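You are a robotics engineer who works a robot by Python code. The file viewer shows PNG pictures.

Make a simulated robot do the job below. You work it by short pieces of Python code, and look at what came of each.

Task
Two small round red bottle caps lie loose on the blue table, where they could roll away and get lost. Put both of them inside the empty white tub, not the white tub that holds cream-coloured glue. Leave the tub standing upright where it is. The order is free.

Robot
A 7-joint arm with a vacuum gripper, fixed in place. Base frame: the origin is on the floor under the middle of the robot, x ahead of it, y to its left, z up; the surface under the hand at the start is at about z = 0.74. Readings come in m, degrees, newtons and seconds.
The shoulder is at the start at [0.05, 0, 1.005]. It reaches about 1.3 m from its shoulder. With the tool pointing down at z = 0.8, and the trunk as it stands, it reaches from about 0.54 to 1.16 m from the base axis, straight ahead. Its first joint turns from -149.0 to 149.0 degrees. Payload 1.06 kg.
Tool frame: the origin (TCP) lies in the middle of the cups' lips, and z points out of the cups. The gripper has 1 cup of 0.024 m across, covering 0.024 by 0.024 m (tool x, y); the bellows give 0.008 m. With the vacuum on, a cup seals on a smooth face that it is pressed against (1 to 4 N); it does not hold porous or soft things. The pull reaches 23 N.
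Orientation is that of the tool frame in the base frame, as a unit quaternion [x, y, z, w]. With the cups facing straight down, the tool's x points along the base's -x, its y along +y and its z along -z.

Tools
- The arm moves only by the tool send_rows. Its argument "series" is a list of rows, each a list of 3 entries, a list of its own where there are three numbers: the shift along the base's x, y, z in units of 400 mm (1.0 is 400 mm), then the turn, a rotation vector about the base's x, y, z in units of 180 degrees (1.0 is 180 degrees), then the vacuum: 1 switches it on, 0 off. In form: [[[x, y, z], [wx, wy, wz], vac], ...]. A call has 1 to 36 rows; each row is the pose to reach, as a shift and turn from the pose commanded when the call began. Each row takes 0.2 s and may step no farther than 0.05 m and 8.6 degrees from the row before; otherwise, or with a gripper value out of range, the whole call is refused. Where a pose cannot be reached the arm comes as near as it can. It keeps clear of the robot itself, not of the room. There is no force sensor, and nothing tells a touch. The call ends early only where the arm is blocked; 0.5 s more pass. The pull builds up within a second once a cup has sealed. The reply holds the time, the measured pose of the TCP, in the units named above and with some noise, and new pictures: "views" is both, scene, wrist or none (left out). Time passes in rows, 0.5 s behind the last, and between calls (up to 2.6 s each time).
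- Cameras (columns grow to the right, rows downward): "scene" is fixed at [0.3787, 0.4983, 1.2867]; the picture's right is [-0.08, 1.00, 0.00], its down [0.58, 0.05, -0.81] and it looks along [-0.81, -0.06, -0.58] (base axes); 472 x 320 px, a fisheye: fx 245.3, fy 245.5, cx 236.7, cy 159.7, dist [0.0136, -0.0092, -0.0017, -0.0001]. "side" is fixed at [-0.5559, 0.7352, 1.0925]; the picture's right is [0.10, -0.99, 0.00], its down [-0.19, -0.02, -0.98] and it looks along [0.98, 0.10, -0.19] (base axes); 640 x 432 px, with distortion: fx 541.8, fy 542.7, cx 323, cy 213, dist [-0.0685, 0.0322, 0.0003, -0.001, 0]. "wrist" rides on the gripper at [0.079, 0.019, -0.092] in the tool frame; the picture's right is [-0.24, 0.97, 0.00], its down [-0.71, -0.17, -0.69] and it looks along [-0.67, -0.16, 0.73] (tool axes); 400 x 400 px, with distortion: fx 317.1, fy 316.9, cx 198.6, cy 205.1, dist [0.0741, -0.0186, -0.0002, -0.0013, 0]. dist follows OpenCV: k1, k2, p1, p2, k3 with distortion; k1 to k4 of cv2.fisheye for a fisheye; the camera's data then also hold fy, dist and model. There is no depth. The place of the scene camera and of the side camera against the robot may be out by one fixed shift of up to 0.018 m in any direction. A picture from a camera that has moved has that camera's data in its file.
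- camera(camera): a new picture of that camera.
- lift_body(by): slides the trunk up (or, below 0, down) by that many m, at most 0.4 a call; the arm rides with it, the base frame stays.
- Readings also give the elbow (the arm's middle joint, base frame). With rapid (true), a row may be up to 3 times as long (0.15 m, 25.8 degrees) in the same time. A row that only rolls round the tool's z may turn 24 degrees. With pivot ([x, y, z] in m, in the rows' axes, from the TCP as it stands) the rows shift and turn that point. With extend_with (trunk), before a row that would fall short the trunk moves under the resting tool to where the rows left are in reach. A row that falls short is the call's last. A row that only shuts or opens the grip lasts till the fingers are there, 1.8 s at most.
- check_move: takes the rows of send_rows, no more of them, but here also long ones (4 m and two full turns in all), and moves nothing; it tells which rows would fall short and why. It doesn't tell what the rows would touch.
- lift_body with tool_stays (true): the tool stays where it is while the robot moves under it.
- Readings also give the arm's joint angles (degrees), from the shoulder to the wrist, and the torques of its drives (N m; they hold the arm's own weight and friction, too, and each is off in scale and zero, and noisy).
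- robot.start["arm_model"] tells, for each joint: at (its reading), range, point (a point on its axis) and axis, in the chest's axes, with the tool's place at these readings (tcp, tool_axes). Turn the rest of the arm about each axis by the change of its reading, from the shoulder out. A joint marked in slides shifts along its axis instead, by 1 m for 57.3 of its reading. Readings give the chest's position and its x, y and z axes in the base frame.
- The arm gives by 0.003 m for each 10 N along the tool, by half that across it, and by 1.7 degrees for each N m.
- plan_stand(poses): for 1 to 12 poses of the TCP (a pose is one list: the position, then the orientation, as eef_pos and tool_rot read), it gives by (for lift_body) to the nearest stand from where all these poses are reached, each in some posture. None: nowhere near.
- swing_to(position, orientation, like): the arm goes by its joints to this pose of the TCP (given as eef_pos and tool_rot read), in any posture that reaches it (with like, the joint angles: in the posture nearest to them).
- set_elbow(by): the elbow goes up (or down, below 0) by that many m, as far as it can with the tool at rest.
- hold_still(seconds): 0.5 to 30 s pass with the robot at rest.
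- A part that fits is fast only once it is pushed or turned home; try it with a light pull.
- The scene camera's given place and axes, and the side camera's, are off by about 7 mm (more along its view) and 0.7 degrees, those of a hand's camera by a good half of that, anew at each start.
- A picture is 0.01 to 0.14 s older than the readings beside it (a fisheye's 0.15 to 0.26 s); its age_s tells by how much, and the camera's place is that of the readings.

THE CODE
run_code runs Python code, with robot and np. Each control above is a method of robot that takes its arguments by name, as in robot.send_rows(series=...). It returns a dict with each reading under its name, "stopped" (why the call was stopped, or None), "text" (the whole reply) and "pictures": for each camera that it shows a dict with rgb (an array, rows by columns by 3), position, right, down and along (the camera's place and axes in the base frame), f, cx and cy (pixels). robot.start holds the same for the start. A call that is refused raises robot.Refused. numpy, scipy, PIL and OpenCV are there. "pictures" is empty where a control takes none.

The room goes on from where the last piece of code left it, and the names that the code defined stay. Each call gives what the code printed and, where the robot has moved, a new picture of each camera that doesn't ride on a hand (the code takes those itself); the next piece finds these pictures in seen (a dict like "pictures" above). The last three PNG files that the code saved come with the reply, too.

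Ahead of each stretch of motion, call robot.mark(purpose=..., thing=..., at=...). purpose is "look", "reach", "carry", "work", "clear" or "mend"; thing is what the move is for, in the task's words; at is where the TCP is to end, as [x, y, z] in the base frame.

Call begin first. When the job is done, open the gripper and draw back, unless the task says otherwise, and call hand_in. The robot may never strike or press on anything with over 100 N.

Request:
begin()

```text
The code runs in /workdir/runs/start0.
clock: 0.0
eef_pos: [0.0161, 0.7217, 1.0628]
tool_rot: [0.001, 1.0, -0.001, 0.001]
joint angles: [-92.7, 109.1, 8.9, 7.5, 0.0, -109.1, 92.7]
joint torques: [-1.99, 20.87, 10.18, 6.89, 0.31, 0.23, -0.12]
elbow: [0.019, 0.6293, 1.2247]
trunk travel left (down, up): [-0.5, 0.21]
chest position: [0.0001, 0.0003, 1.0042]
chest axes: [[1.0, 0.0, 0.0], [0.0, 1.0, -0.0002], [0.0, 0.0002, 1.0]]
at 0 s; pictures: scene, side
```

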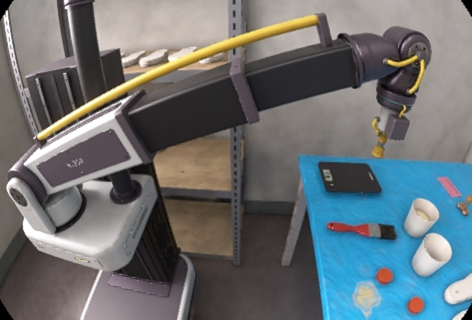

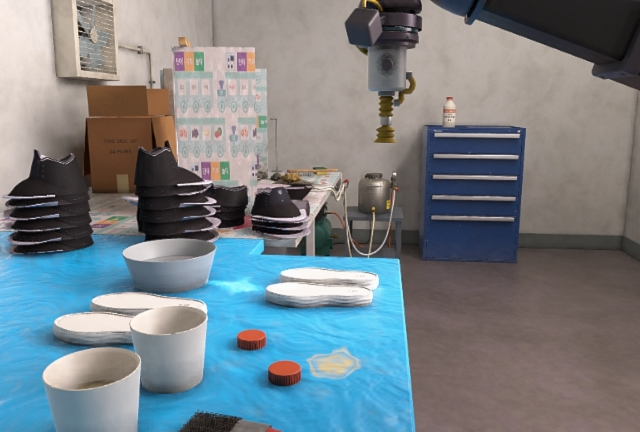

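```python
from PIL import Image
import cv2
s=robot.start
for k,v in s.items():
    if k!='pictures': print(k,v)
for k,p in s['pictures'].items():
    print(k,{a:b for a,b in p.items() if a!='rgb'})
def save(p,name,box=None,sc=3):
    im=Image.fromarray(p['rgb'] if isinstance(p,dict) else p)
    if box: im=im.crop(box)
    im=im.resize((int(im.width*sc),int(im.height*sc)),Image.BICUBIC); im.save(name)
w=robot.camera(camera='wrist')
print(w['text'])
pw=w['pictures']['wrist']
print({a:b for a,b in pw.items() if a!='rgb'})
save(s['pictures']['scene'],'a.png',(290,140,472,320),5)
save(s['pictures']['side'],'b.png',(0,220,420,432),3)
save(pw,'c.png',None,2)
```

```text
stopped None
text clock: 0.0
eef_pos: [0.0161, 0.7217, 1.0628]
tool_rot: [0.001, 1.0, -0.001, 0.001]
joint angles: [-92.7, 109.1, 8.9, 7.5, 0.0, -109.1, 92.7]
joint torques: [-1.99, 20.87, 10.18, 6.89, 0.31, 0.23, -0.12]
elbow: [0.019, 0.6293, 1.2247]
trunk travel left (down, up): [-0.5, 0.21]
chest position: [0.0001, 0.0003, 1.0042]
chest axes: [[1.0, 0.0, 0.0], [0.0, 1.0, -0.0002], [0.0, 0.0002, 1.0]]
clock 0.0
eef_pos [0.0161, 0.7217, 1.0628]
tool_rot [0.001, 1.0, -0.001, 0.001]
joint angles [-92.7, 109.1, 8.9, 7.5, 0.0, -109.1, 92.7]
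joint torques [-1.99, 20.87, 10.18, 6.89, 0.31, 0.23, -0.12]
elbow [0.019, 0.6293, 1.2247]
trunk travel left (down, up) [-0.5, 0.21]
chest position [0.0001, 0.0003, 1.0042]
chest axes [[1.0, 0.0, 0.0], [0.0, 1.0, -0.0002], [0.0, 0.0002, 1.0]]
arm_model {'at': [-92.68, 109.12, 8.88, 7.48, 0.0, -109.12, 92.68], 'range': [[-147.0, 147.0], [38.0, 138.0], [0.0, 18.0], [0.0, 18.0], [-164.0, 164.0], [-115.0, 115.0], [-172.0, 172.0]], 'point': [[0.05, -0.0002, -0.1299], [0.05, -0.0002, 0.0001], [0.0273, 0.4859, 0.1688], [0.0206, 0.6279, 0.2181], [0.0206, 0.6279, 0.2181], [0.0162, 0.7223, 0.2509], [0.0162, 0.7223, 0.1859]], 'axis': [[0.0, 0.0002, -1.0], [0.9989, 0.0468, 0.0], [-0.0442, 0.9438, 0.3277], [-0.0442, 0.9438, 0.3277], [-0.0442, 0.9438, 0.3277], [0.9989, 0.0468, 0.0], [0.0, 0.0002, -1.0]], 'slides': [False, False, True, True, False, False, False], 'tcp': [0.0162, 0.7223, 0.0579], 'tool_axes': [[-1.0, 0.0, 0.0], [0.0, 1.0, 0.0002], [0.0, 0.0002, -1.0]]}
scene {'position': array([0.3787, 0.4983, 1.2867]), 'right': array([-0.0789,  0.9969,  0.    ]), 'down': array([ 0.5791,  0.0458, -0.814 ]), 'along': array([-0.8114, -0.0642, -0.5809]), 'f': 245.3, 'cx': 236.7, 'cy': 159.7, 'fy': 245.5, 'dist': array([ 0.0136, -0.0092, -0.0017, -0.0001]), 'model': 'fisheye', 'age_s': 0.206}
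wrist {'position': array([-0.0618,  0.7436,  1.1533]), 'right': array([ 0.2358,  0.9717, -0.001 ]), 'down': array([ 0.7086, -0.1712,  0.6846]), 'along': array([ 0.665 , -0.1621, -0.729 ]), 'f': 317.1, 'cx': 198.6, 'cy': 205.1, 'fy': 316.9, 'dist': array([ 0.0741, -0.0186, -0.0002, -0.0013,  0.    ]), 'model': 'radial', 'age_s': 0.117}
side {'position': array([-0.5559,  0.7352,  1.0925]), 'right': array([ 0.1037, -0.9946,  0.    ]), 'down': array([-0.1919, -0.02  , -0.9812]), 'along': array([ 0.9759,  0.1018, -0.193 ]), 'f': 541.8, 'cx': 323.0, 'cy': 213.0, 'fy': 542.7, 'dist': array([-0.0685,  0.0322,  0.0003, -0.001 ,  0.    ]), 'model': 'radial', 'age_s': 0.133}
taken
{'position': array([-0.0618,  0.7436,  1.1533]), 'right': array([ 0.2358,  0.9717, -0.001 ]), 'down': array([ 0.7086, -0.1712,  0.6846]), 'along': array([ 0.665 , -0.1621, -0.729 ]), 'f': 317.1, 'cx': 198.6, 'cy': 205.1, 'fy': 316.9, 'dist': array([ 0.0741, -0.0186, -0.0002, -0.0013,  0.    ]), 'model': 'radial', 'age_s': 0.117}
at 0 s; pictures: a.png, b.png, c.png
```

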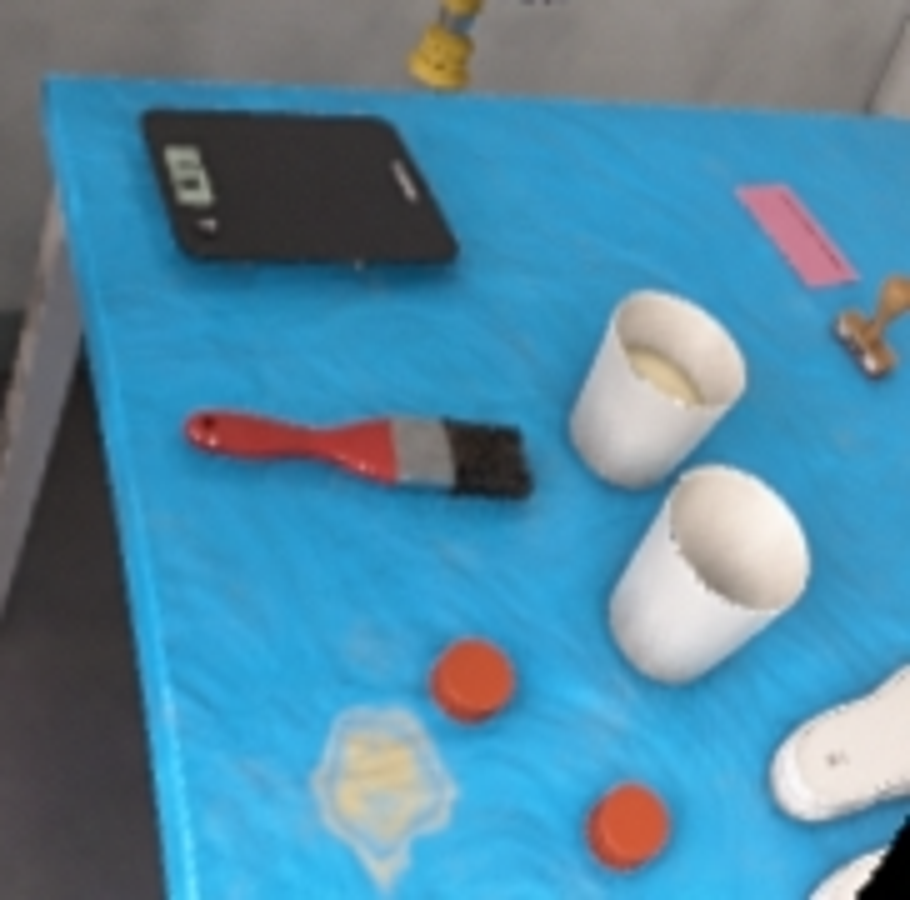

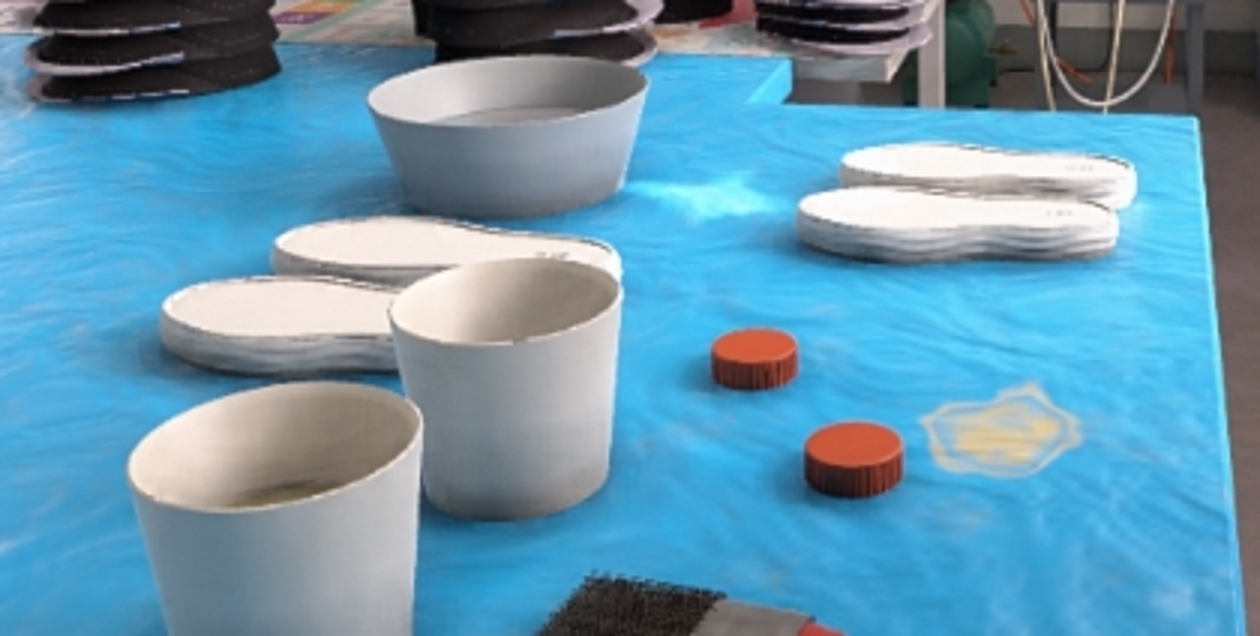

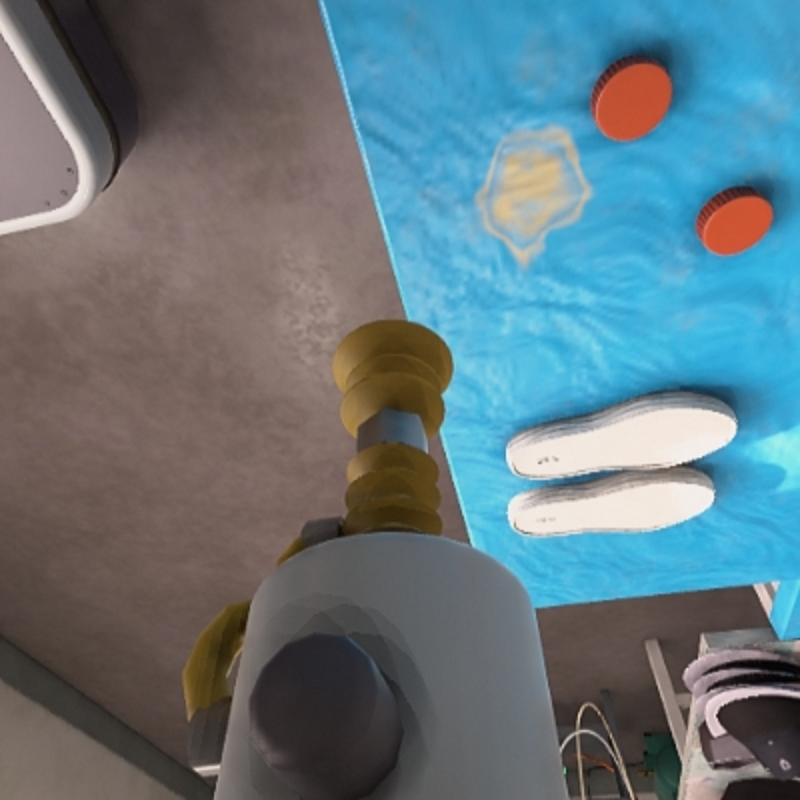

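```python
from scipy.optimize import least_squares
from scipy.spatial.transform import Rotation as Rot
def K(p): return np.array([[p['f'],0,p['cx']],[0,p.get('fy',p['f']),p['cy']],[0,0,1.]])
def Rm(p): return np.array([p['right'],p['down'],p['along']],float)
def ray(p,uv):
    uv=np.array(uv,float).reshape(-1,1,2)
    if p['model']=='fisheye': n=cv2.fisheye.undistortPoints(uv,K(p),np.array(p['dist'],float))
    else: n=cv2.undistortPoints(uv,K(p),np.array(p['dist'],float))
    n=n.reshape(-1,2); d=np.c_[n,np.ones(len(n))]@Rm(p)
    return d/np.linalg.norm(d,axis=1)[:,None]
def proj(p,X):
    X=np.array(X,float).reshape(-1,3); c=(X-p['position'])@Rm(p).T
    if p['model']=='fisheye': u,_=cv2.fisheye.projectPoints(c.reshape(-1,1,3),np.zeros(3),np.zeros(3),K(p),np.array(p['dist'],float))
    else: u,_=cv2.projectPoints(c,np.zeros(3),np.zeros(3),K(p),np.array(p['dist'],float))
    return u.reshape(-1,2)
def onz(p,uv,z):
    d=ray(p,uv); t=(z-p['position'][2])/d[:,2]; return p['position']+d*t[:,None]
def tri(obs):
    A=np.zeros((3,3));b=np.zeros(3)
    for p,uv in obs:
        d=ray(p,uv)[0];M=np.eye(3)-np.outer(d,d);A+=M;b+=M@p['position']
    X=np.linalg.solve(A,b)
    return X,[np.round(np.linalg.norm(np.cross(X-p['position'],ray(p,uv)[0])),4) for p,uv in obs]
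sc=s['pictures']['scene'];sd=s['pictures']['side'];w0=pw
def cv(x,y,o,k): return (o[0]+(x+.5)/k-.5,o[1]+(y+.5)/k-.5)
A=[(sc,cv(473,678,(290,140),5)),(sd,cv(854,443,(0,220),3)),(w0,cv(634,101,(0,0),2))]
B=[(sc,cv(629,824,(290,140),5)),(sd,cv(754,346,(0,220),3)),(w0,cv(737,223,(0,0),2))]
for o in (A,B):
    print(tri(o)); print(tri(o[:2]),tri(o[1:]),tri([o[0],o[2]]))
    for z in (0.755,0.76): print(z,[np.round(onz(p,uv,z)[0],4) for p,uv in o])
T=[(sc,cv(739,537,(290,140),5)),(sd,cv(506,300,(0,220),3))]
G=[(sc,cv(679,349,(290,140),5)),(sd,cv(275,446,(0,220),3))]
print(tri(T),tri(G))
save(sd,'a.png',(220,310,320,400),9)
save(w0,'b.png',(280,10,400,140),7)
save(sc,'c.png',(395,185,465,290),9)
```

```text
(array([0.10382047, 0.85519757, 0.74711312]), [np.float64(0.0061), np.float64(0.0033), np.float64(0.0085)])
(array([0.10862083, 0.85776416, 0.74865163]), [np.float64(0.001), np.float64(0.001)]) (array([0.09397593, 0.85064655, 0.75494384]), [np.float64(0.0037), np.float64(0.0037)]) (array([0.10307251, 0.85694298, 0.74062742]), [np.float64(0.0068), np.float64(0.0068)])
0.755 [array([0.1117, 0.8547, 0.755 ]), array([0.0953, 0.8545, 0.755 ]), array([0.0938, 0.8469, 0.755 ])]
0.76 [array([0.1142, 0.8514, 0.76  ]), array([0.0856, 0.8527, 0.76  ]), array([0.0919, 0.8456, 0.76  ])]
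(array([0.20413828, 0.92551645, 0.74567254]), [np.float64(0.0072), np.float64(0.0036), np.float64(0.0099)])
(array([0.20889236, 0.92799997, 0.74864494]), [np.float64(0.0018), np.float64(0.0018)]) (array([0.18914465, 0.91790228, 0.75513461]), [np.float64(0.004), np.float64(0.004)]) (array([0.20428226, 0.92887209, 0.73836729]), [np.float64(0.008), np.float64(0.008)])
0.755 [array([0.2107, 0.9252, 0.755 ]), array([0.1922, 0.9224, 0.755 ]), array([0.1887, 0.9137, 0.755 ])]
0.76 [array([0.2123, 0.9212, 0.76  ]), array([0.1811, 0.9197, 0.76  ]), array([0.1855, 0.9115, 0.76  ])]
(array([0.08698021, 1.00887267, 0.82066121]), [np.float64(0.0031), np.float64(0.0031)]) (array([-0.05507045,  1.0388057 ,  0.82086592]), [np.float64(0.0026), np.float64(0.0026)])
at 0 s; pictures: a.png, b.png, c.png
```

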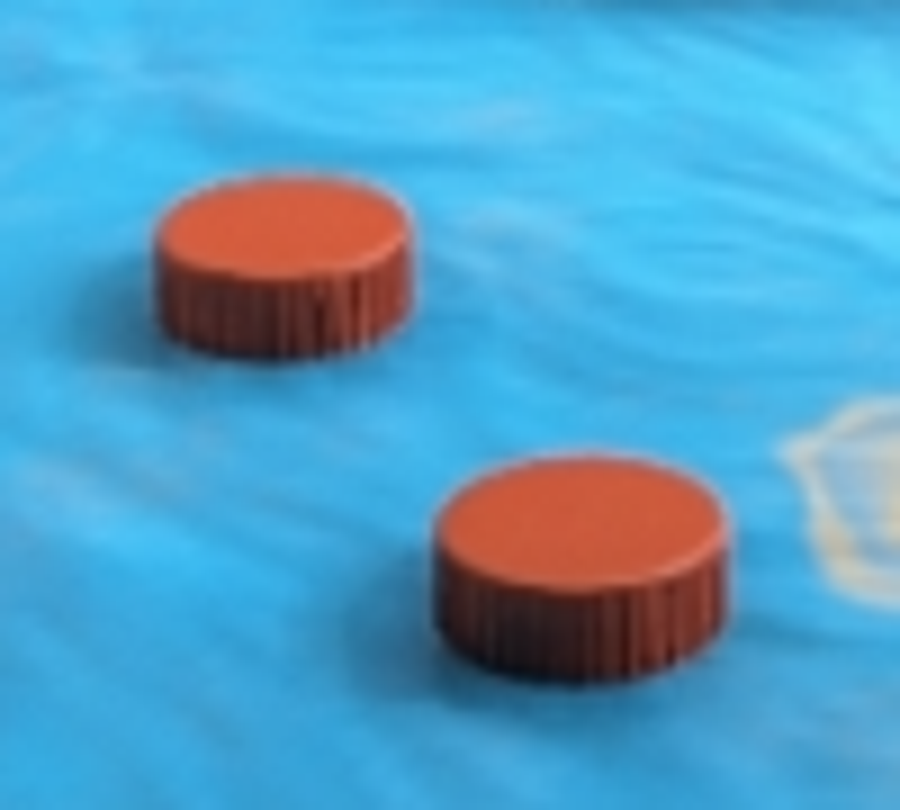

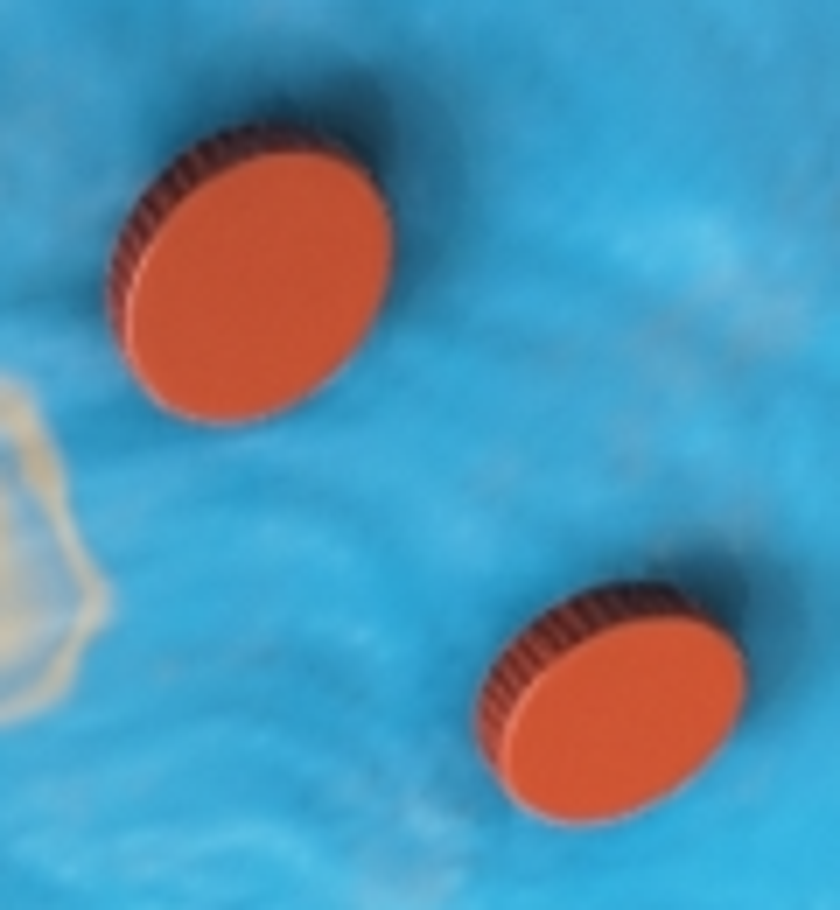

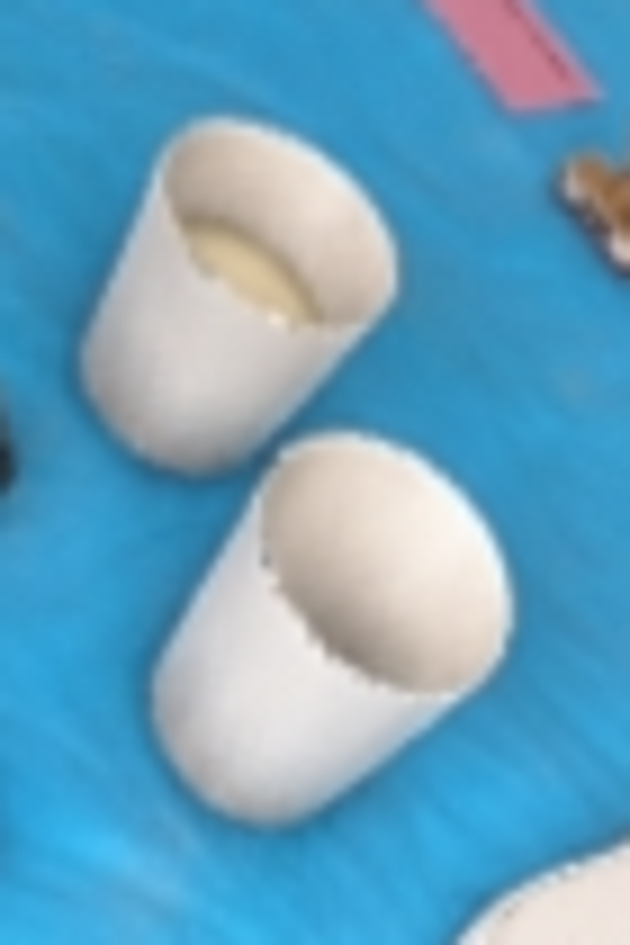

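```python
tcp0=np.array(s['eef_pos'])
print(proj(sd,tcp0),proj(sc,tcp0),proj(w0,tcp0),proj(sd,w0['position']),proj(sc,w0['position']))
def avg(cam,n=6):
    ps=[robot.camera(camera=cam)['pictures'][cam] for i in range(n)]
    p=dict(ps[-1]);p['rgb']=np.mean([q['rgb'] for q in ps],0).round().astype(np.uint8)
    for k in ('position','right','down','along'): p[k]=np.mean([q[k] for q in ps],0)
    return p
sd=avg('side');sc=avg('scene');w0=avg('wrist')
print(w0['position'],w0['along'])
save(sd,'a.png',(330,0,440,160),6)
save(sc,'b.png',(355,90,425,170),11)
save(sd,'c.png',(115,295,225,405),9)
```

```text
[[392.83822686 135.70975265]] [[371.98173598 150.27471856]] [[191.22570996 197.24442512]] [[371.84531733  36.35777769]] [[377.94256599  91.23608501]]
[-0.0618  0.7436  1.1533] [ 0.665  -0.1621 -0.729 ]
at 0 s; pictures: a.png, b.png, c.png
```

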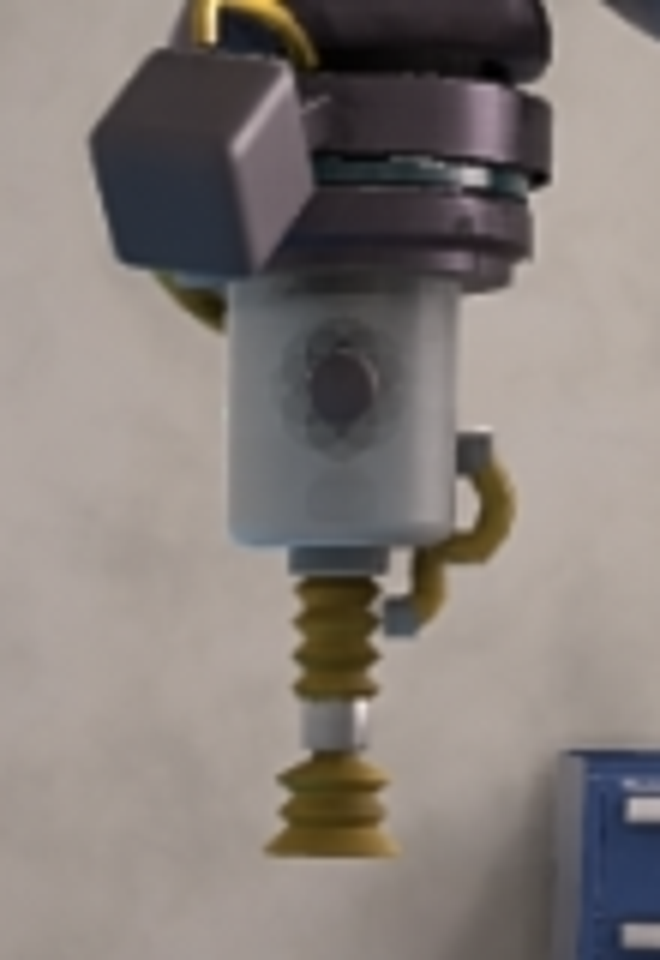

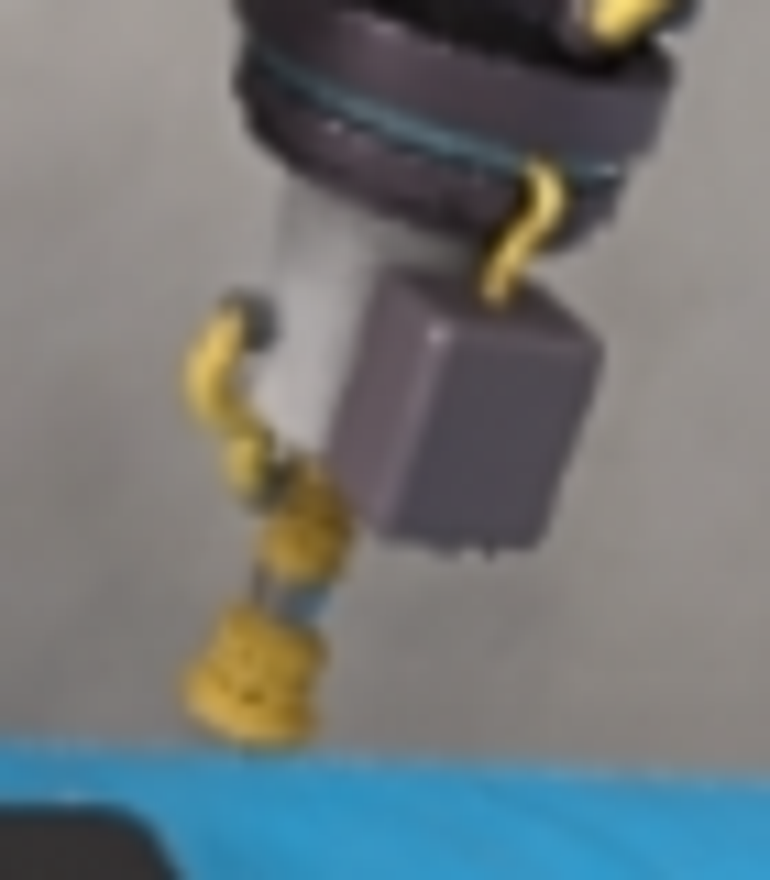

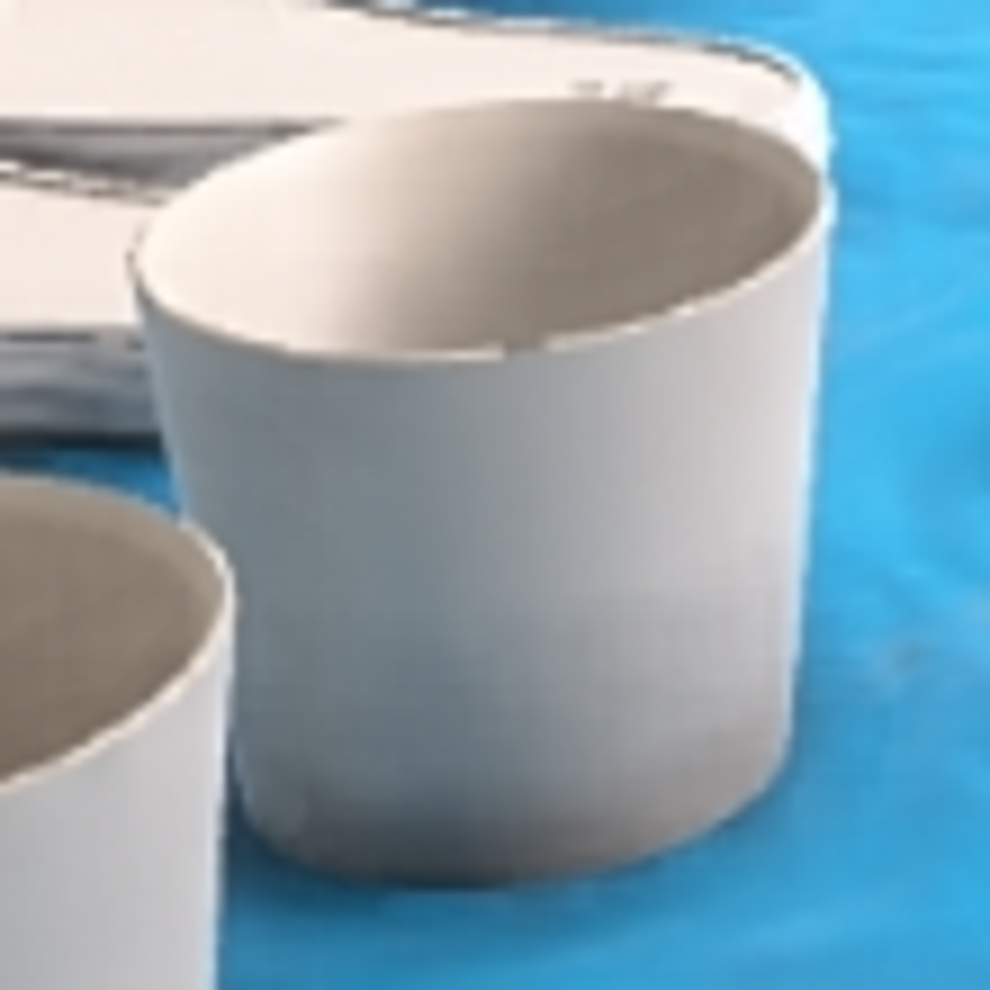

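```python
from scipy import ndimage as ndi
def cvs(pts,o,k): return np.array([cv(x,y,o,k) for x,y in pts])
def captop(p,uv,rad,up=6):
    # outline of the bright top face of a cap
    x0=int(uv[0]-rad);y0=int(uv[1]-rad);x0=max(x0,0);y0=max(y0,0)
    im=p['rgb'][y0:int(uv[1]+rad),x0:int(uv[0]+rad)].astype(np.float32)
    big=cv2.resize(im,None,fx=up,fy=up,interpolation=cv2.INTER_CUBIC)
    cx=int((uv[0]-x0+.5)*up);cy=int((uv[1]-y0+.5)*up)
    c=big[cy-up:cy+up,cx-up:cx+up].reshape(-1,3).mean(0)
    red=(big[...,0]-big[...,2])
    blue=np.percentile(red,15)
    m=(red>(c[0]-c[2]+blue)/2)&(big[...,0]>c[0]*0.55)
    m2=big[...,0]>c[0]*0.8
    # on blue border use colour threshold, on the dark side use brightness
    dark=ndi.binary_dilation(ndi.binary_opening(m&~m2,iterations=int(up*0.8)),iterations=up)
    mm=np.where(dark,m&m2,m)
    mm=ndi.binary_opening(mm,iterations=up)
    lab,_=ndi.label(mm);mm=ndi.binary_fill_holes(lab==lab[cy,cx])
    ct=max(cv2.findContours(mm.astype(np.uint8),cv2.RETR_EXTERNAL,cv2.CHAIN_APPROX_NONE)[0],key=len)[:,0,:]
    ct=ct[np.linspace(0,len(ct)-1,30,endpoint=False).astype(int)]
    return (ct+.5)/up-.5+[x0,y0]
def show(items,name):
    ims=[]
    for p,pts,rad in items:
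        c=np.mean(pts,0);x0=int(c[0]-rad);y0=int(c[1]-rad);k=400/(2*rad)
        im=np.array(Image.fromarray(p['rgb']).crop((x0,y0,x0+2*rad,y0+2*rad)).resize((400,400),Image.BICUBIC))
        for q in pts: cv2.circle(im,(int((q[0]-x0+.5)*k),int((q[1]-y0+.5)*k)),2,(0,255,0),-1)
        ims.append(im)
    while len(ims)%3: ims.append(np.zeros((400,400,3),np.uint8))
    Image.fromarray(np.vstack([np.hstack(ims[i:i+3]) for i in range(0,len(ims),3)])).save(name)
obs=[];items=[]
for nm,o in (('A',A),('B',B)):
    for (cn,p,rad),(_,uv) in zip((('scene',sc,14),('side',sd,24),('wrist',w0,30)),o):
        pts=captop(p,uv,rad);obs.append((nm,cn,p,pts));items.append((p,pts,rad))
show(items,'a.png')
save(w0,'b.png',(155,150,240,235),10)
```

```text
at 0 s; pictures: a.png, b.png
```

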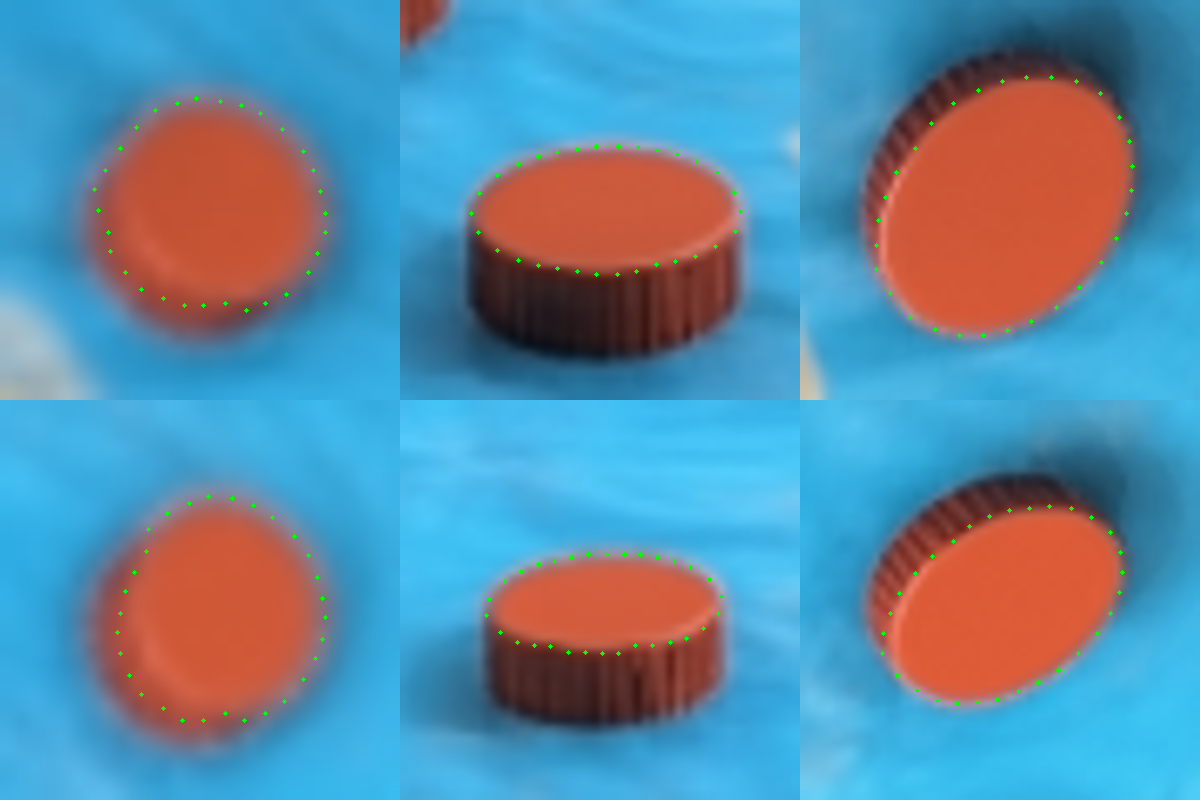

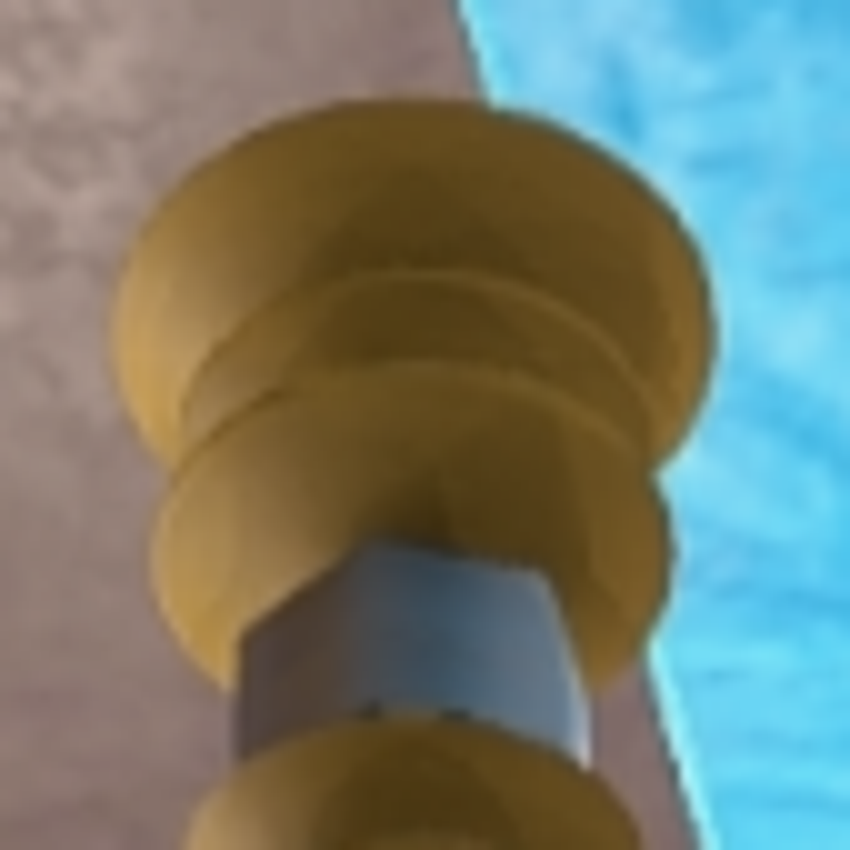

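```python
lip_w=cvs([(160,462),(125,405),(112,340),(125,265),(175,195),(250,138),(330,107),(410,98),(500,108),(580,138),(650,190),(700,260),(717,335),(706,405),(672,460)],(155,150),10)
rim_sd=cvs([(128,265),(160,210),(250,158),(340,124),(450,103),(560,98),(680,108),(770,135),(832,200),(790,260),(700,312),(600,345),(480,364),(350,364),(250,350),(170,320)],(115,295),9)
base_sd=cvs([(245,820),(290,858),(360,880),(450,888),(550,880),(650,853),(730,815),(785,765)],(115,295),9)
rim_sc=cvs([(340,430),(290,446),(263,500),(264,560),(295,622),(350,672),(420,697),(480,682),(514,610),(497,535),(450,474),(395,440)],(395,185),9)
base_sc=cvs([(152,700),(165,762),(205,808),(265,827),(320,812)],(395,185),9)
capAb_sd=cvs([(440,630),(480,662),(540,680),(590,683),(650,675),(710,645)],(220,310),9)
capBb_sd=cvs([(160,322),(200,347),(280,361),(350,352),(405,322)],(220,310),9)
Rdown=np.diag([-1.,1,-1])
# nominal wrist camera in tool frame
def toolpose(r): return np.array(r['eef_pos'],float),Rot.from_quat(r['tool_rot']).as_matrix()
P0,R0=toolpose(s)
print('cam in tool',R0.T@(w0['position']-P0))
def adj(p,cn,x):
    i={'scene':0,'side':6,'wrist':12}[cn];t=x[i:i+3];r=x[i+3:i+6]
    R=Rm(p);q=dict(p)
    q['position']=p['position']+t@R
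    R2=Rot.from_rotvec(r).as_matrix()@R
    q['right'],q['down'],q['along']=R2
    return q
th=np.linspace(0,2*np.pi,90,endpoint=False)
def circ(c,r): return np.c_[c[0]+r*np.cos(th),c[1]+r*np.sin(th),np.full(len(th),c[2])]
def cres(q,pts,c,r):
    u=proj(q,circ(c,r));v=np.roll(u,-1,0)-u
    d=pts[:,None,:]-u[None];t=np.clip((d*v).sum(2)/(v*v).sum(1),0,1)
    e=d-t[...,None]*v;dist=np.linalg.norm(e,axis=2);j=dist.argmin(1);i=np.arange(len(pts))
    sg=np.sign(((pts-u.mean(0))*e[i,j]).sum(1))
    return dist[i,j]*sg
def shapes(x):
    return {'A':([x[18],x[19],x[22]],x[23]),'B':([x[20],x[21],x[22]],x[23]),
     'Ab':([x[18],x[19],x[28]],x[23]+.0005),'Bb':([x[20],x[21],x[28]],x[23]+.0005),
     'rim':([x[24],x[25],x[26]],x[27]),'base':([x[24],x[25],x[28]],x[29])}
obs0=obs+[('rim','side',sd,rim_sd),('base','side',sd,base_sd),('rim','scene',sc,rim_sc),('base','scene',sc,base_sc),('Ab','side',sd,capAb_sd),('Bb','side',sd,capBb_sd)]
pobs=[('side',sd,P0,(385.1,142.1),.6),('scene',sc,P0,(377.1,153.7),.8)]
x0=np.r_[np.zeros(18),.1,.852,.2,.92,.755,.021,.08,1.0,.825,.047,.74,.038]
def res(x,obs,pobs,verbose=False):
    S=shapes(x);out=[]
    for nm,cn,p,pts in obs:
        e=cres(adj(p,cn,x),pts,*S[nm]);out.append(e/np.sqrt(len(pts)/4)/(.5 if cn!='wrist' else .7))
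        if verbose: print(nm,cn,np.round([e.mean(),e.std()],2))
    e=cres(adj(w0,'wrist',x),lip_w,P0,.012);out.append(e/2/1.)
    if verbose: print('lip',np.round([e.mean(),e.std()],2))
    for cn,p,X,uv,sg in pobs:
        e=proj(adj(p,cn,x),X)[0]-uv;out.append(e/sg)
        if verbose: print('tcp',cn,e.round(2))
    out.append(x[:18]/np.r_[[.009]*3,[.009]*3,[.009]*3,[.009]*3,[.0035]*3,[.006]*3])
    out.append([(x[28]-.74)/.008])
    return np.concatenate(out)
def fit(obs,pobs,x0):
    r=least_squares(res,x0,args=(obs,pobs),x_scale=.01,diff_step=None)
    res(r.x,obs,pobs,True);sg=np.sqrt(np.diag(np.linalg.inv(r.jac.T@r.jac)))
    print('cams',r.x[:18].round(4));
    for n,a,b in zip('Ax Ay Bx By ztop rcap Tx Ty zrim rrim ztab rbase'.split(),r.x[18:],sg[18:]): print(n,round(a,4),round(b,4))
    return r.x
X=fit(obs0,pobs,x0)
q=[0,1,0,0]
print(robot.plan_stand(poses=[[X[18],X[19],.75]+q,[X[20],X[21],.75]+q,[X[24],X[25],.755]+q,[X[24],X[25],.9]+q])['text'])
```

```text
cam in tool [ 0.07776226  0.02156314 -0.09069913]
A scene [0.42 0.4 ]
A side [-0.07  0.18]
A wrist [-0.27  0.28]
B scene [0.27 0.46]
B side [-0.02  0.2 ]
B wrist [-0.11  0.33]
rim side [0.   0.27]
base side [-0.09  0.12]
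rim scene [0.08 0.36]
base scene [0.16 0.35]
Ab side [0.07 0.12]
Bb side [-0.08  0.19]
lip [-0.04  0.18]
tcp side [-0.05  0.03]
tcp scene [-0.21 -0.72]
cams [ 0.0008 -0.0069  0.0148 -0.0016  0.0048 -0.0085  0.0069 -0.007  -0.0081
  0.0029 -0.0013  0.0055 -0.0021  0.0048 -0.0041  0.0025 -0.002  -0.0022]
Ax 0.0985 0.0024
Ay 0.8463 0.0018
Bx 0.1969 0.0032
By 0.9152 0.0026
ztop 0.7558 0.0036
rcap 0.0218 0.0003
Tx 0.0775 0.0026
Ty 0.9959 0.0033
zrim 0.8257 0.003
rrim 0.0497 0.0007
ztab 0.7419 0.0038
rbase 0.0408 0.0009
by: 0.0
at 0 s; pictures: scene, side
```

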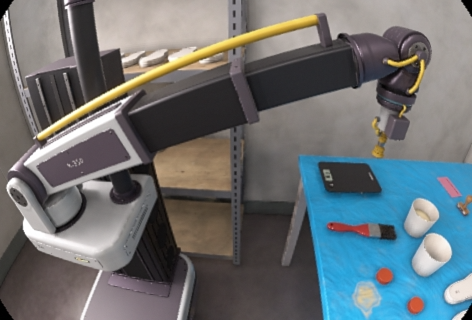

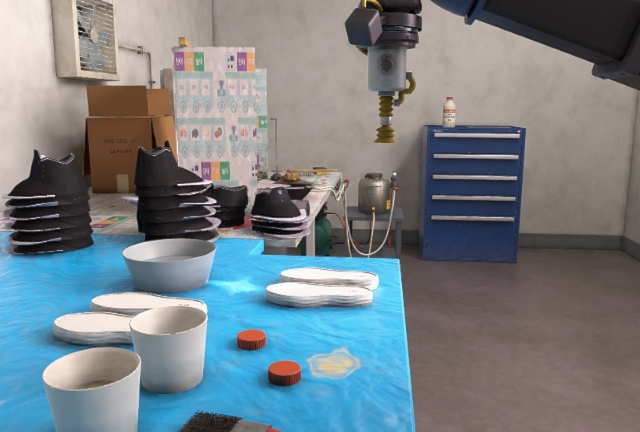

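```python
cmd=np.array([0.0162,0.7223,1.0622])
def pathrows(pts,vac,vmax=0.04,minrows=2):
    # pts: dense polyline from the commanded pose; smooth speed profile along it
    pts=np.array(pts,float);L=np.r_[0,np.cumsum(np.linalg.norm(np.diff(pts,axis=0),axis=1))]
    n=max(minrows,int(np.ceil(L[-1]*1.5/vmax)));t=np.arange(1,n+1)/n;sq=(3*t**2-2*t**3)*L[-1]
    P=np.c_[[np.interp(sq,L,pts[:,i]) for i in range(3)]].T
    return [(p,vac) for p in P]
def bez(*c,n=60):
    c=np.array(c,float);out=[]
    for t in np.linspace(0,1,n):
        b=c.copy()
        while len(b)>1: b=b[:-1]*(1-t)+b[1:]*t
        out.append(b[0])
    return np.array(out)
def ser(rows): return [[list(map(float,(p-cmd)/.4)),[0,0,0],int(v)] for p,v in rows]
def go(rows,views='none'):
    global cmd
    r=robot.send_rows(series=ser(rows),views=views)
    cmd=np.array(rows[-1][0],float);print(r['text']);print('cmd',cmd.round(4),'stopped',r['stopped'])
    return r
hA=np.array([X[18],X[19],.805])
rows=pathrows(bez(cmd,hA+[0,0,.15],hA),0,.045)
print(len(rows),robot.check_move(series=ser(rows))['text'])
robot.mark(purpose='reach',thing='first red bottle cap',at=[float(X[18]),float(X[19]),.752])
r1=go(rows)
w1=avg('wrist');sd1=avg('side');sc1=avg('scene')
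save(w1,'a.png',None,2.5);save(sd1,'b.png',(235,260,335,400),7);save(sc1,'c.png',(360,215,440,300),10)
```

```text
11 every row is in reach
clock: 2.7
eef_pos: [0.0976, 0.8474, 0.8051]
tool_rot: [0.001, 1.0, -0.001, 0.001]
joint angles: [-86.7, 89.6, 11.2, 9.9, 0.0, -89.6, 86.7]
joint torques: [-2.27, 23.59, -0.7, 0.18, 0.33, 0.27, -0.08]
elbow: [0.093, 0.7471, 1.0021]
joints allow a turn about the tool's z of: [80.0, -250.0]
trunk travel left (down, up): [-0.5, 0.21]
chest position: [0.0001, 0.0003, 1.0042]
chest axes: [[1.0, 0.0, 0.0], [0.0, 1.0, -0.0002], [0.0, 0.0002, 1.0]]
cmd [0.0985 0.8463 0.805 ] stopped None
at 3 s; pictures: scene, side, a.png, b.png, c.png
```

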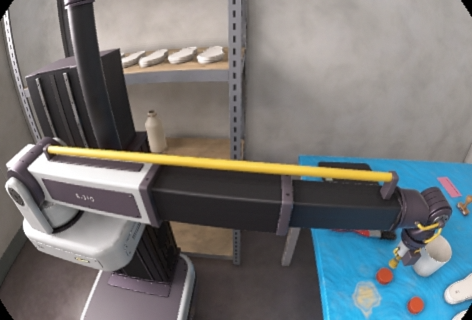

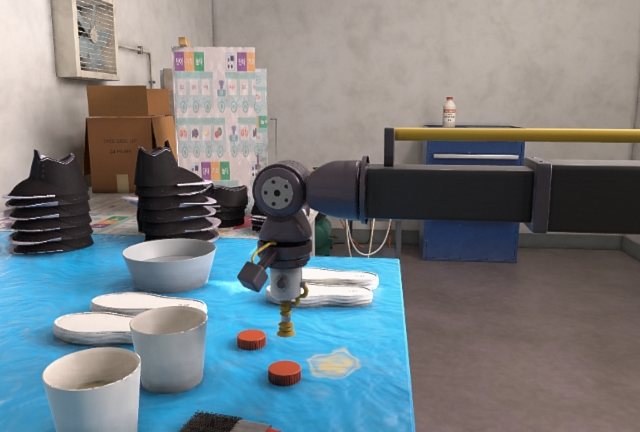

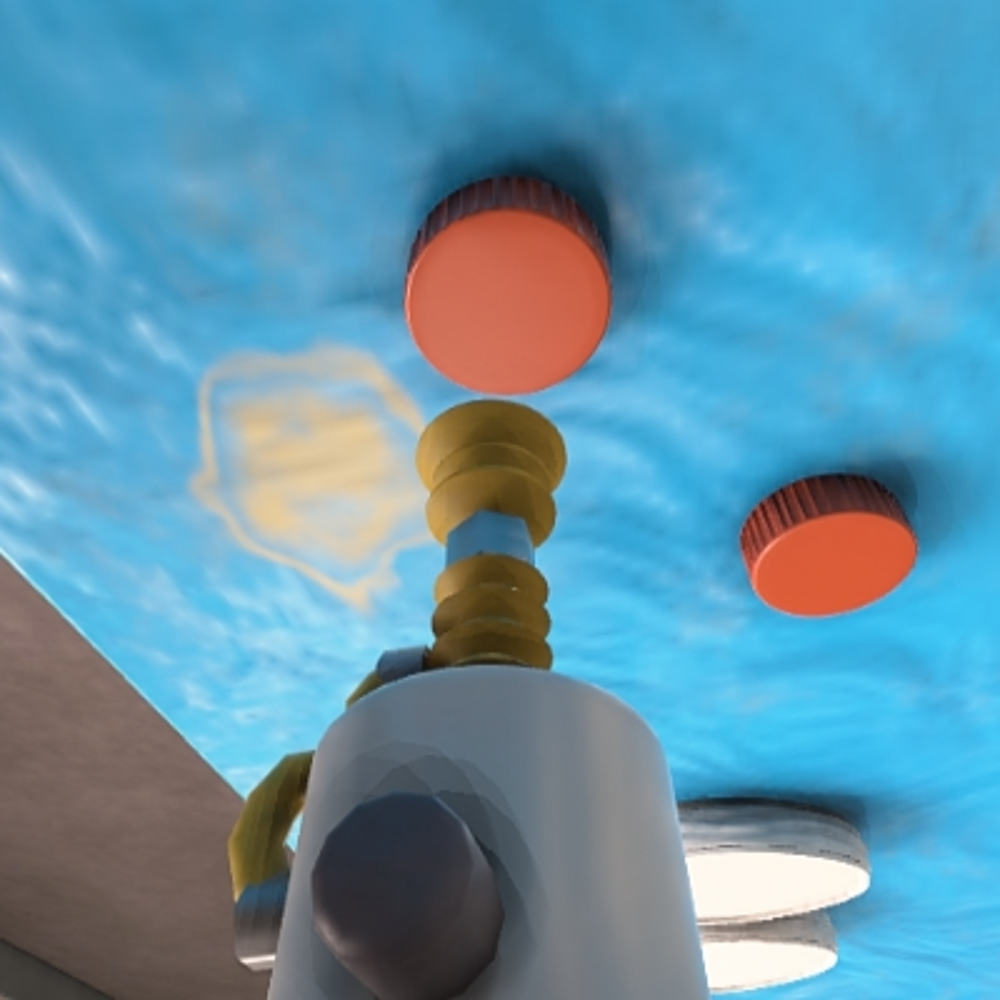

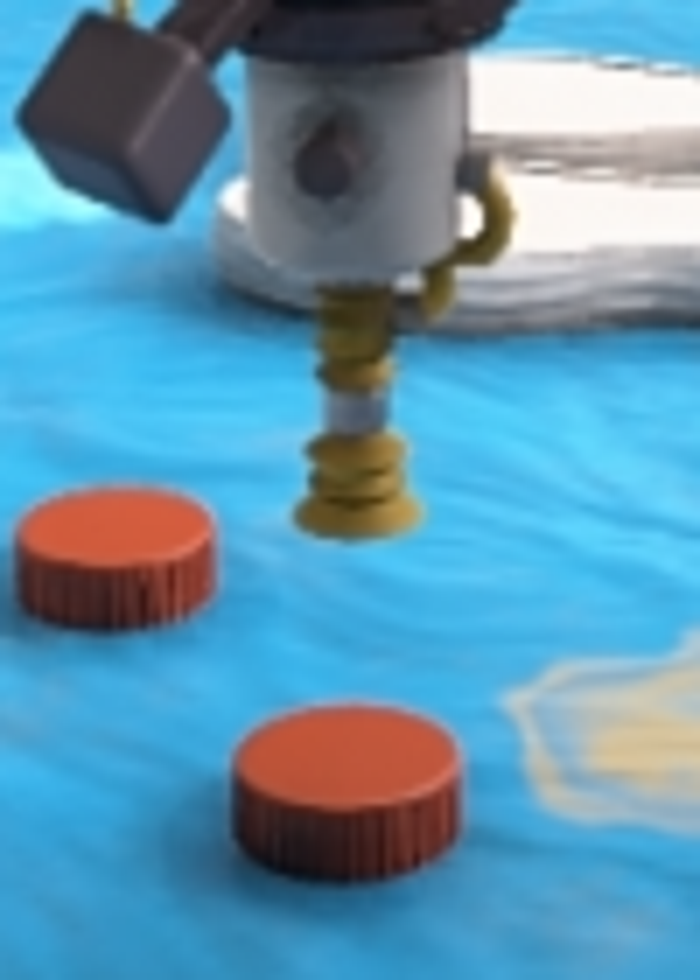

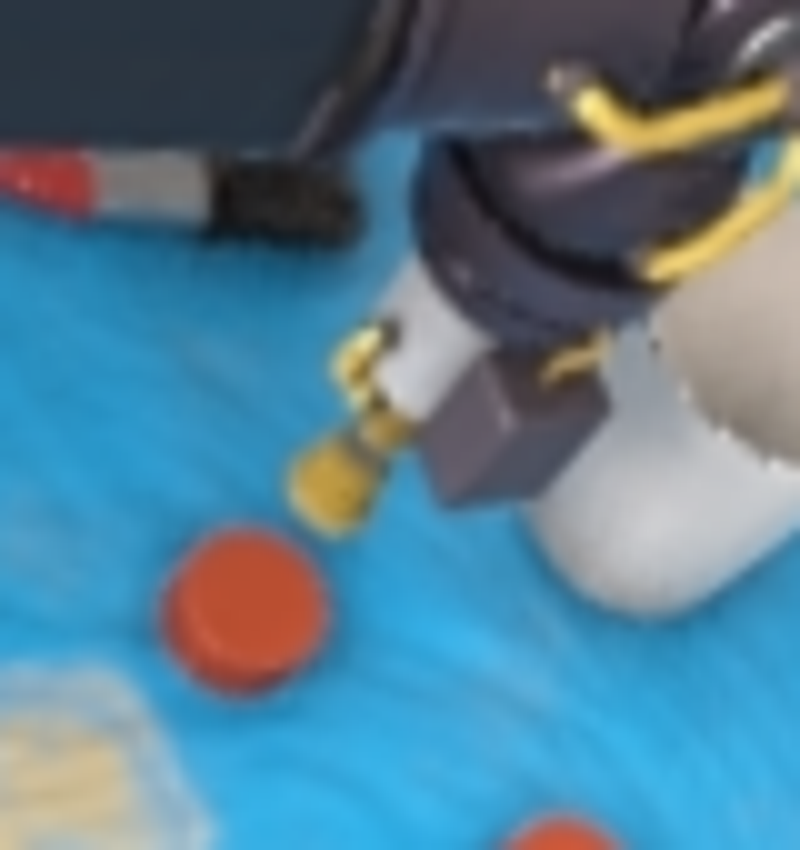

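```python
P1,R1=toolpose(r1)
print(w1['position']-w0['position'],P1-P0)
n1=[('A','wrist',w1,captop(w1,(203,120),55)),('B','wrist',w1,captop(w1,(334,225),48))]
show([(o[2],o[3],55) for o in n1],'a.png')
obs1=obs0+n1
pobs1=pobs+[('side',sd1,P1,cv(359,518,(235,260),7),.5),('scene',sc1,P1,cv(331,493,(360,215),10),.7)]
X1=fit(obs1,pobs1,X)
a=adj(sc,'scene',X1);a['position']=a['position']-P0
b=adj(sc1,'scene',X1);b['position']=b['position']-P1
for nm,u,v in [('top fl',(440,335),(505,405)),('top fr',(603,350),(610,400)),('top bl',(385,272),(475,360)),('bot fl',(385,547),(445,505)),('bot fr',(540,550),(535,495)),('bot bl',(325,465),(420,435))]:
    print(nm,tri([(a,cv(*u,(355,90),11)),(b,cv(*v,(360,215),10))]))
```

```text
[ 0.0812  0.1248 -0.2558] [ 0.0815  0.1257 -0.2577]
A scene [0.51 0.41]
A side [0.05 0.25]
A wrist [0.06 0.24]
B scene [0.38 0.45]
B side [0.09 0.23]
B wrist [0.18 0.34]
rim side [0.03 0.3 ]
base side [-0.13  0.18]
rim scene [0.09 0.41]
base scene [0.18 0.31]
Ab side [0.14 0.15]
Bb side [-0.04  0.17]
A wrist [-0.63  0.48]
B wrist [0.17 0.49]
lip [0.55 0.25]
tcp side [0.32 0.09]
tcp scene [-0.6  -0.73]
tcp side [-0.91  0.07]
tcp scene [-0.21 -0.48]
cams [-0.003  -0.0081  0.0113  0.003   0.0003 -0.0067  0.0078 -0.0059 -0.0104
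  0.0009  0.002   0.0011 -0.0024  0.0043 -0.007   0.0086 -0.0048 -0.0064]
Ax 0.1014 0.0008
Ay 0.8492 0.0004
Bx 0.2014 0.0012
By 0.9191 0.0006
ztop 0.7542 0.0009
rcap 0.0217 0.0002
Tx 0.0807 0.0013
Ty 1.0002 0.0009
zrim 0.8249 0.001
rrim 0.0503 0.0005
ztab 0.74 0.001
rbase 0.0408 0.0007
top fl (array([ 0.03153774, -0.00717697,  0.08281528]), [np.float64(0.0006), np.float64(0.0006)])
top fr (array([0.03583516, 0.019706  , 0.08555558]), [np.float64(0.0004), np.float64(0.0004)])
top bl (array([ 0.02185696, -0.01374508,  0.08721704]), [np.float64(0.0011), np.float64(0.0011)])
bot fl (array([ 0.03657044, -0.00773207,  0.05081989]), [np.float64(0.0), np.float64(0.0)])
bot fr (array([0.0392464 , 0.01736924, 0.05367466]), [np.float64(0.0011), np.float64(0.0011)])
bot bl (array([ 0.01979609, -0.0112867 ,  0.05475635]), [np.float64(0.0004), np.float64(0.0004)])
at 3 s; pictures: a.png
```

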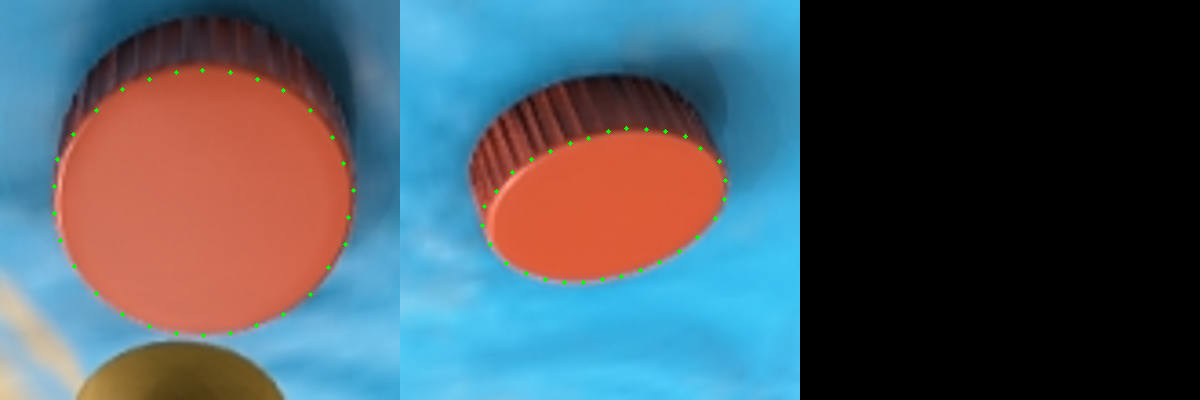

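```python
gA=np.array([.1016,.8489,.750])
rows=pathrows(bez(cmd,gA+[0,0,.03],gA),0,.02)
rows[-1]=(rows[-1][0],1)
r2=go(rows)
w2=avg('wrist',3);sd2=avg('side',3)
save(w2,'a.png',(100,90,300,290),4.5);save(sd2,'b.png',(235,290,335,400),8)
```

```text
clock: 4.0
eef_pos: [0.1014, 0.8482, 0.7525]
tool_rot: [0.001, 1.0, 0.0, 0.001]
joint angles: [-86.5, 86.0, 11.3, 10.0, 0.0, -86.0, 86.5]
joint torques: [-1.54, -1.1, -0.75, 0.46, 0.25, 0.31, -0.05]
elbow: [0.0964, 0.7502, 0.9533]
joints allow a turn about the tool's z of: [80.0, -250.0]
trunk travel left (down, up): [-0.5, 0.21]
chest position: [-0.0011, 0.0004, 1.0052]
chest axes: [[1.0, 0.0, 0.0001], [0.0, 1.0, 0.0005], [-0.0001, -0.0005, 1.0]]
cmd [0.1016 0.8489 0.75  ] stopped None
at 4 s; pictures: scene, side, a.png, b.png
```

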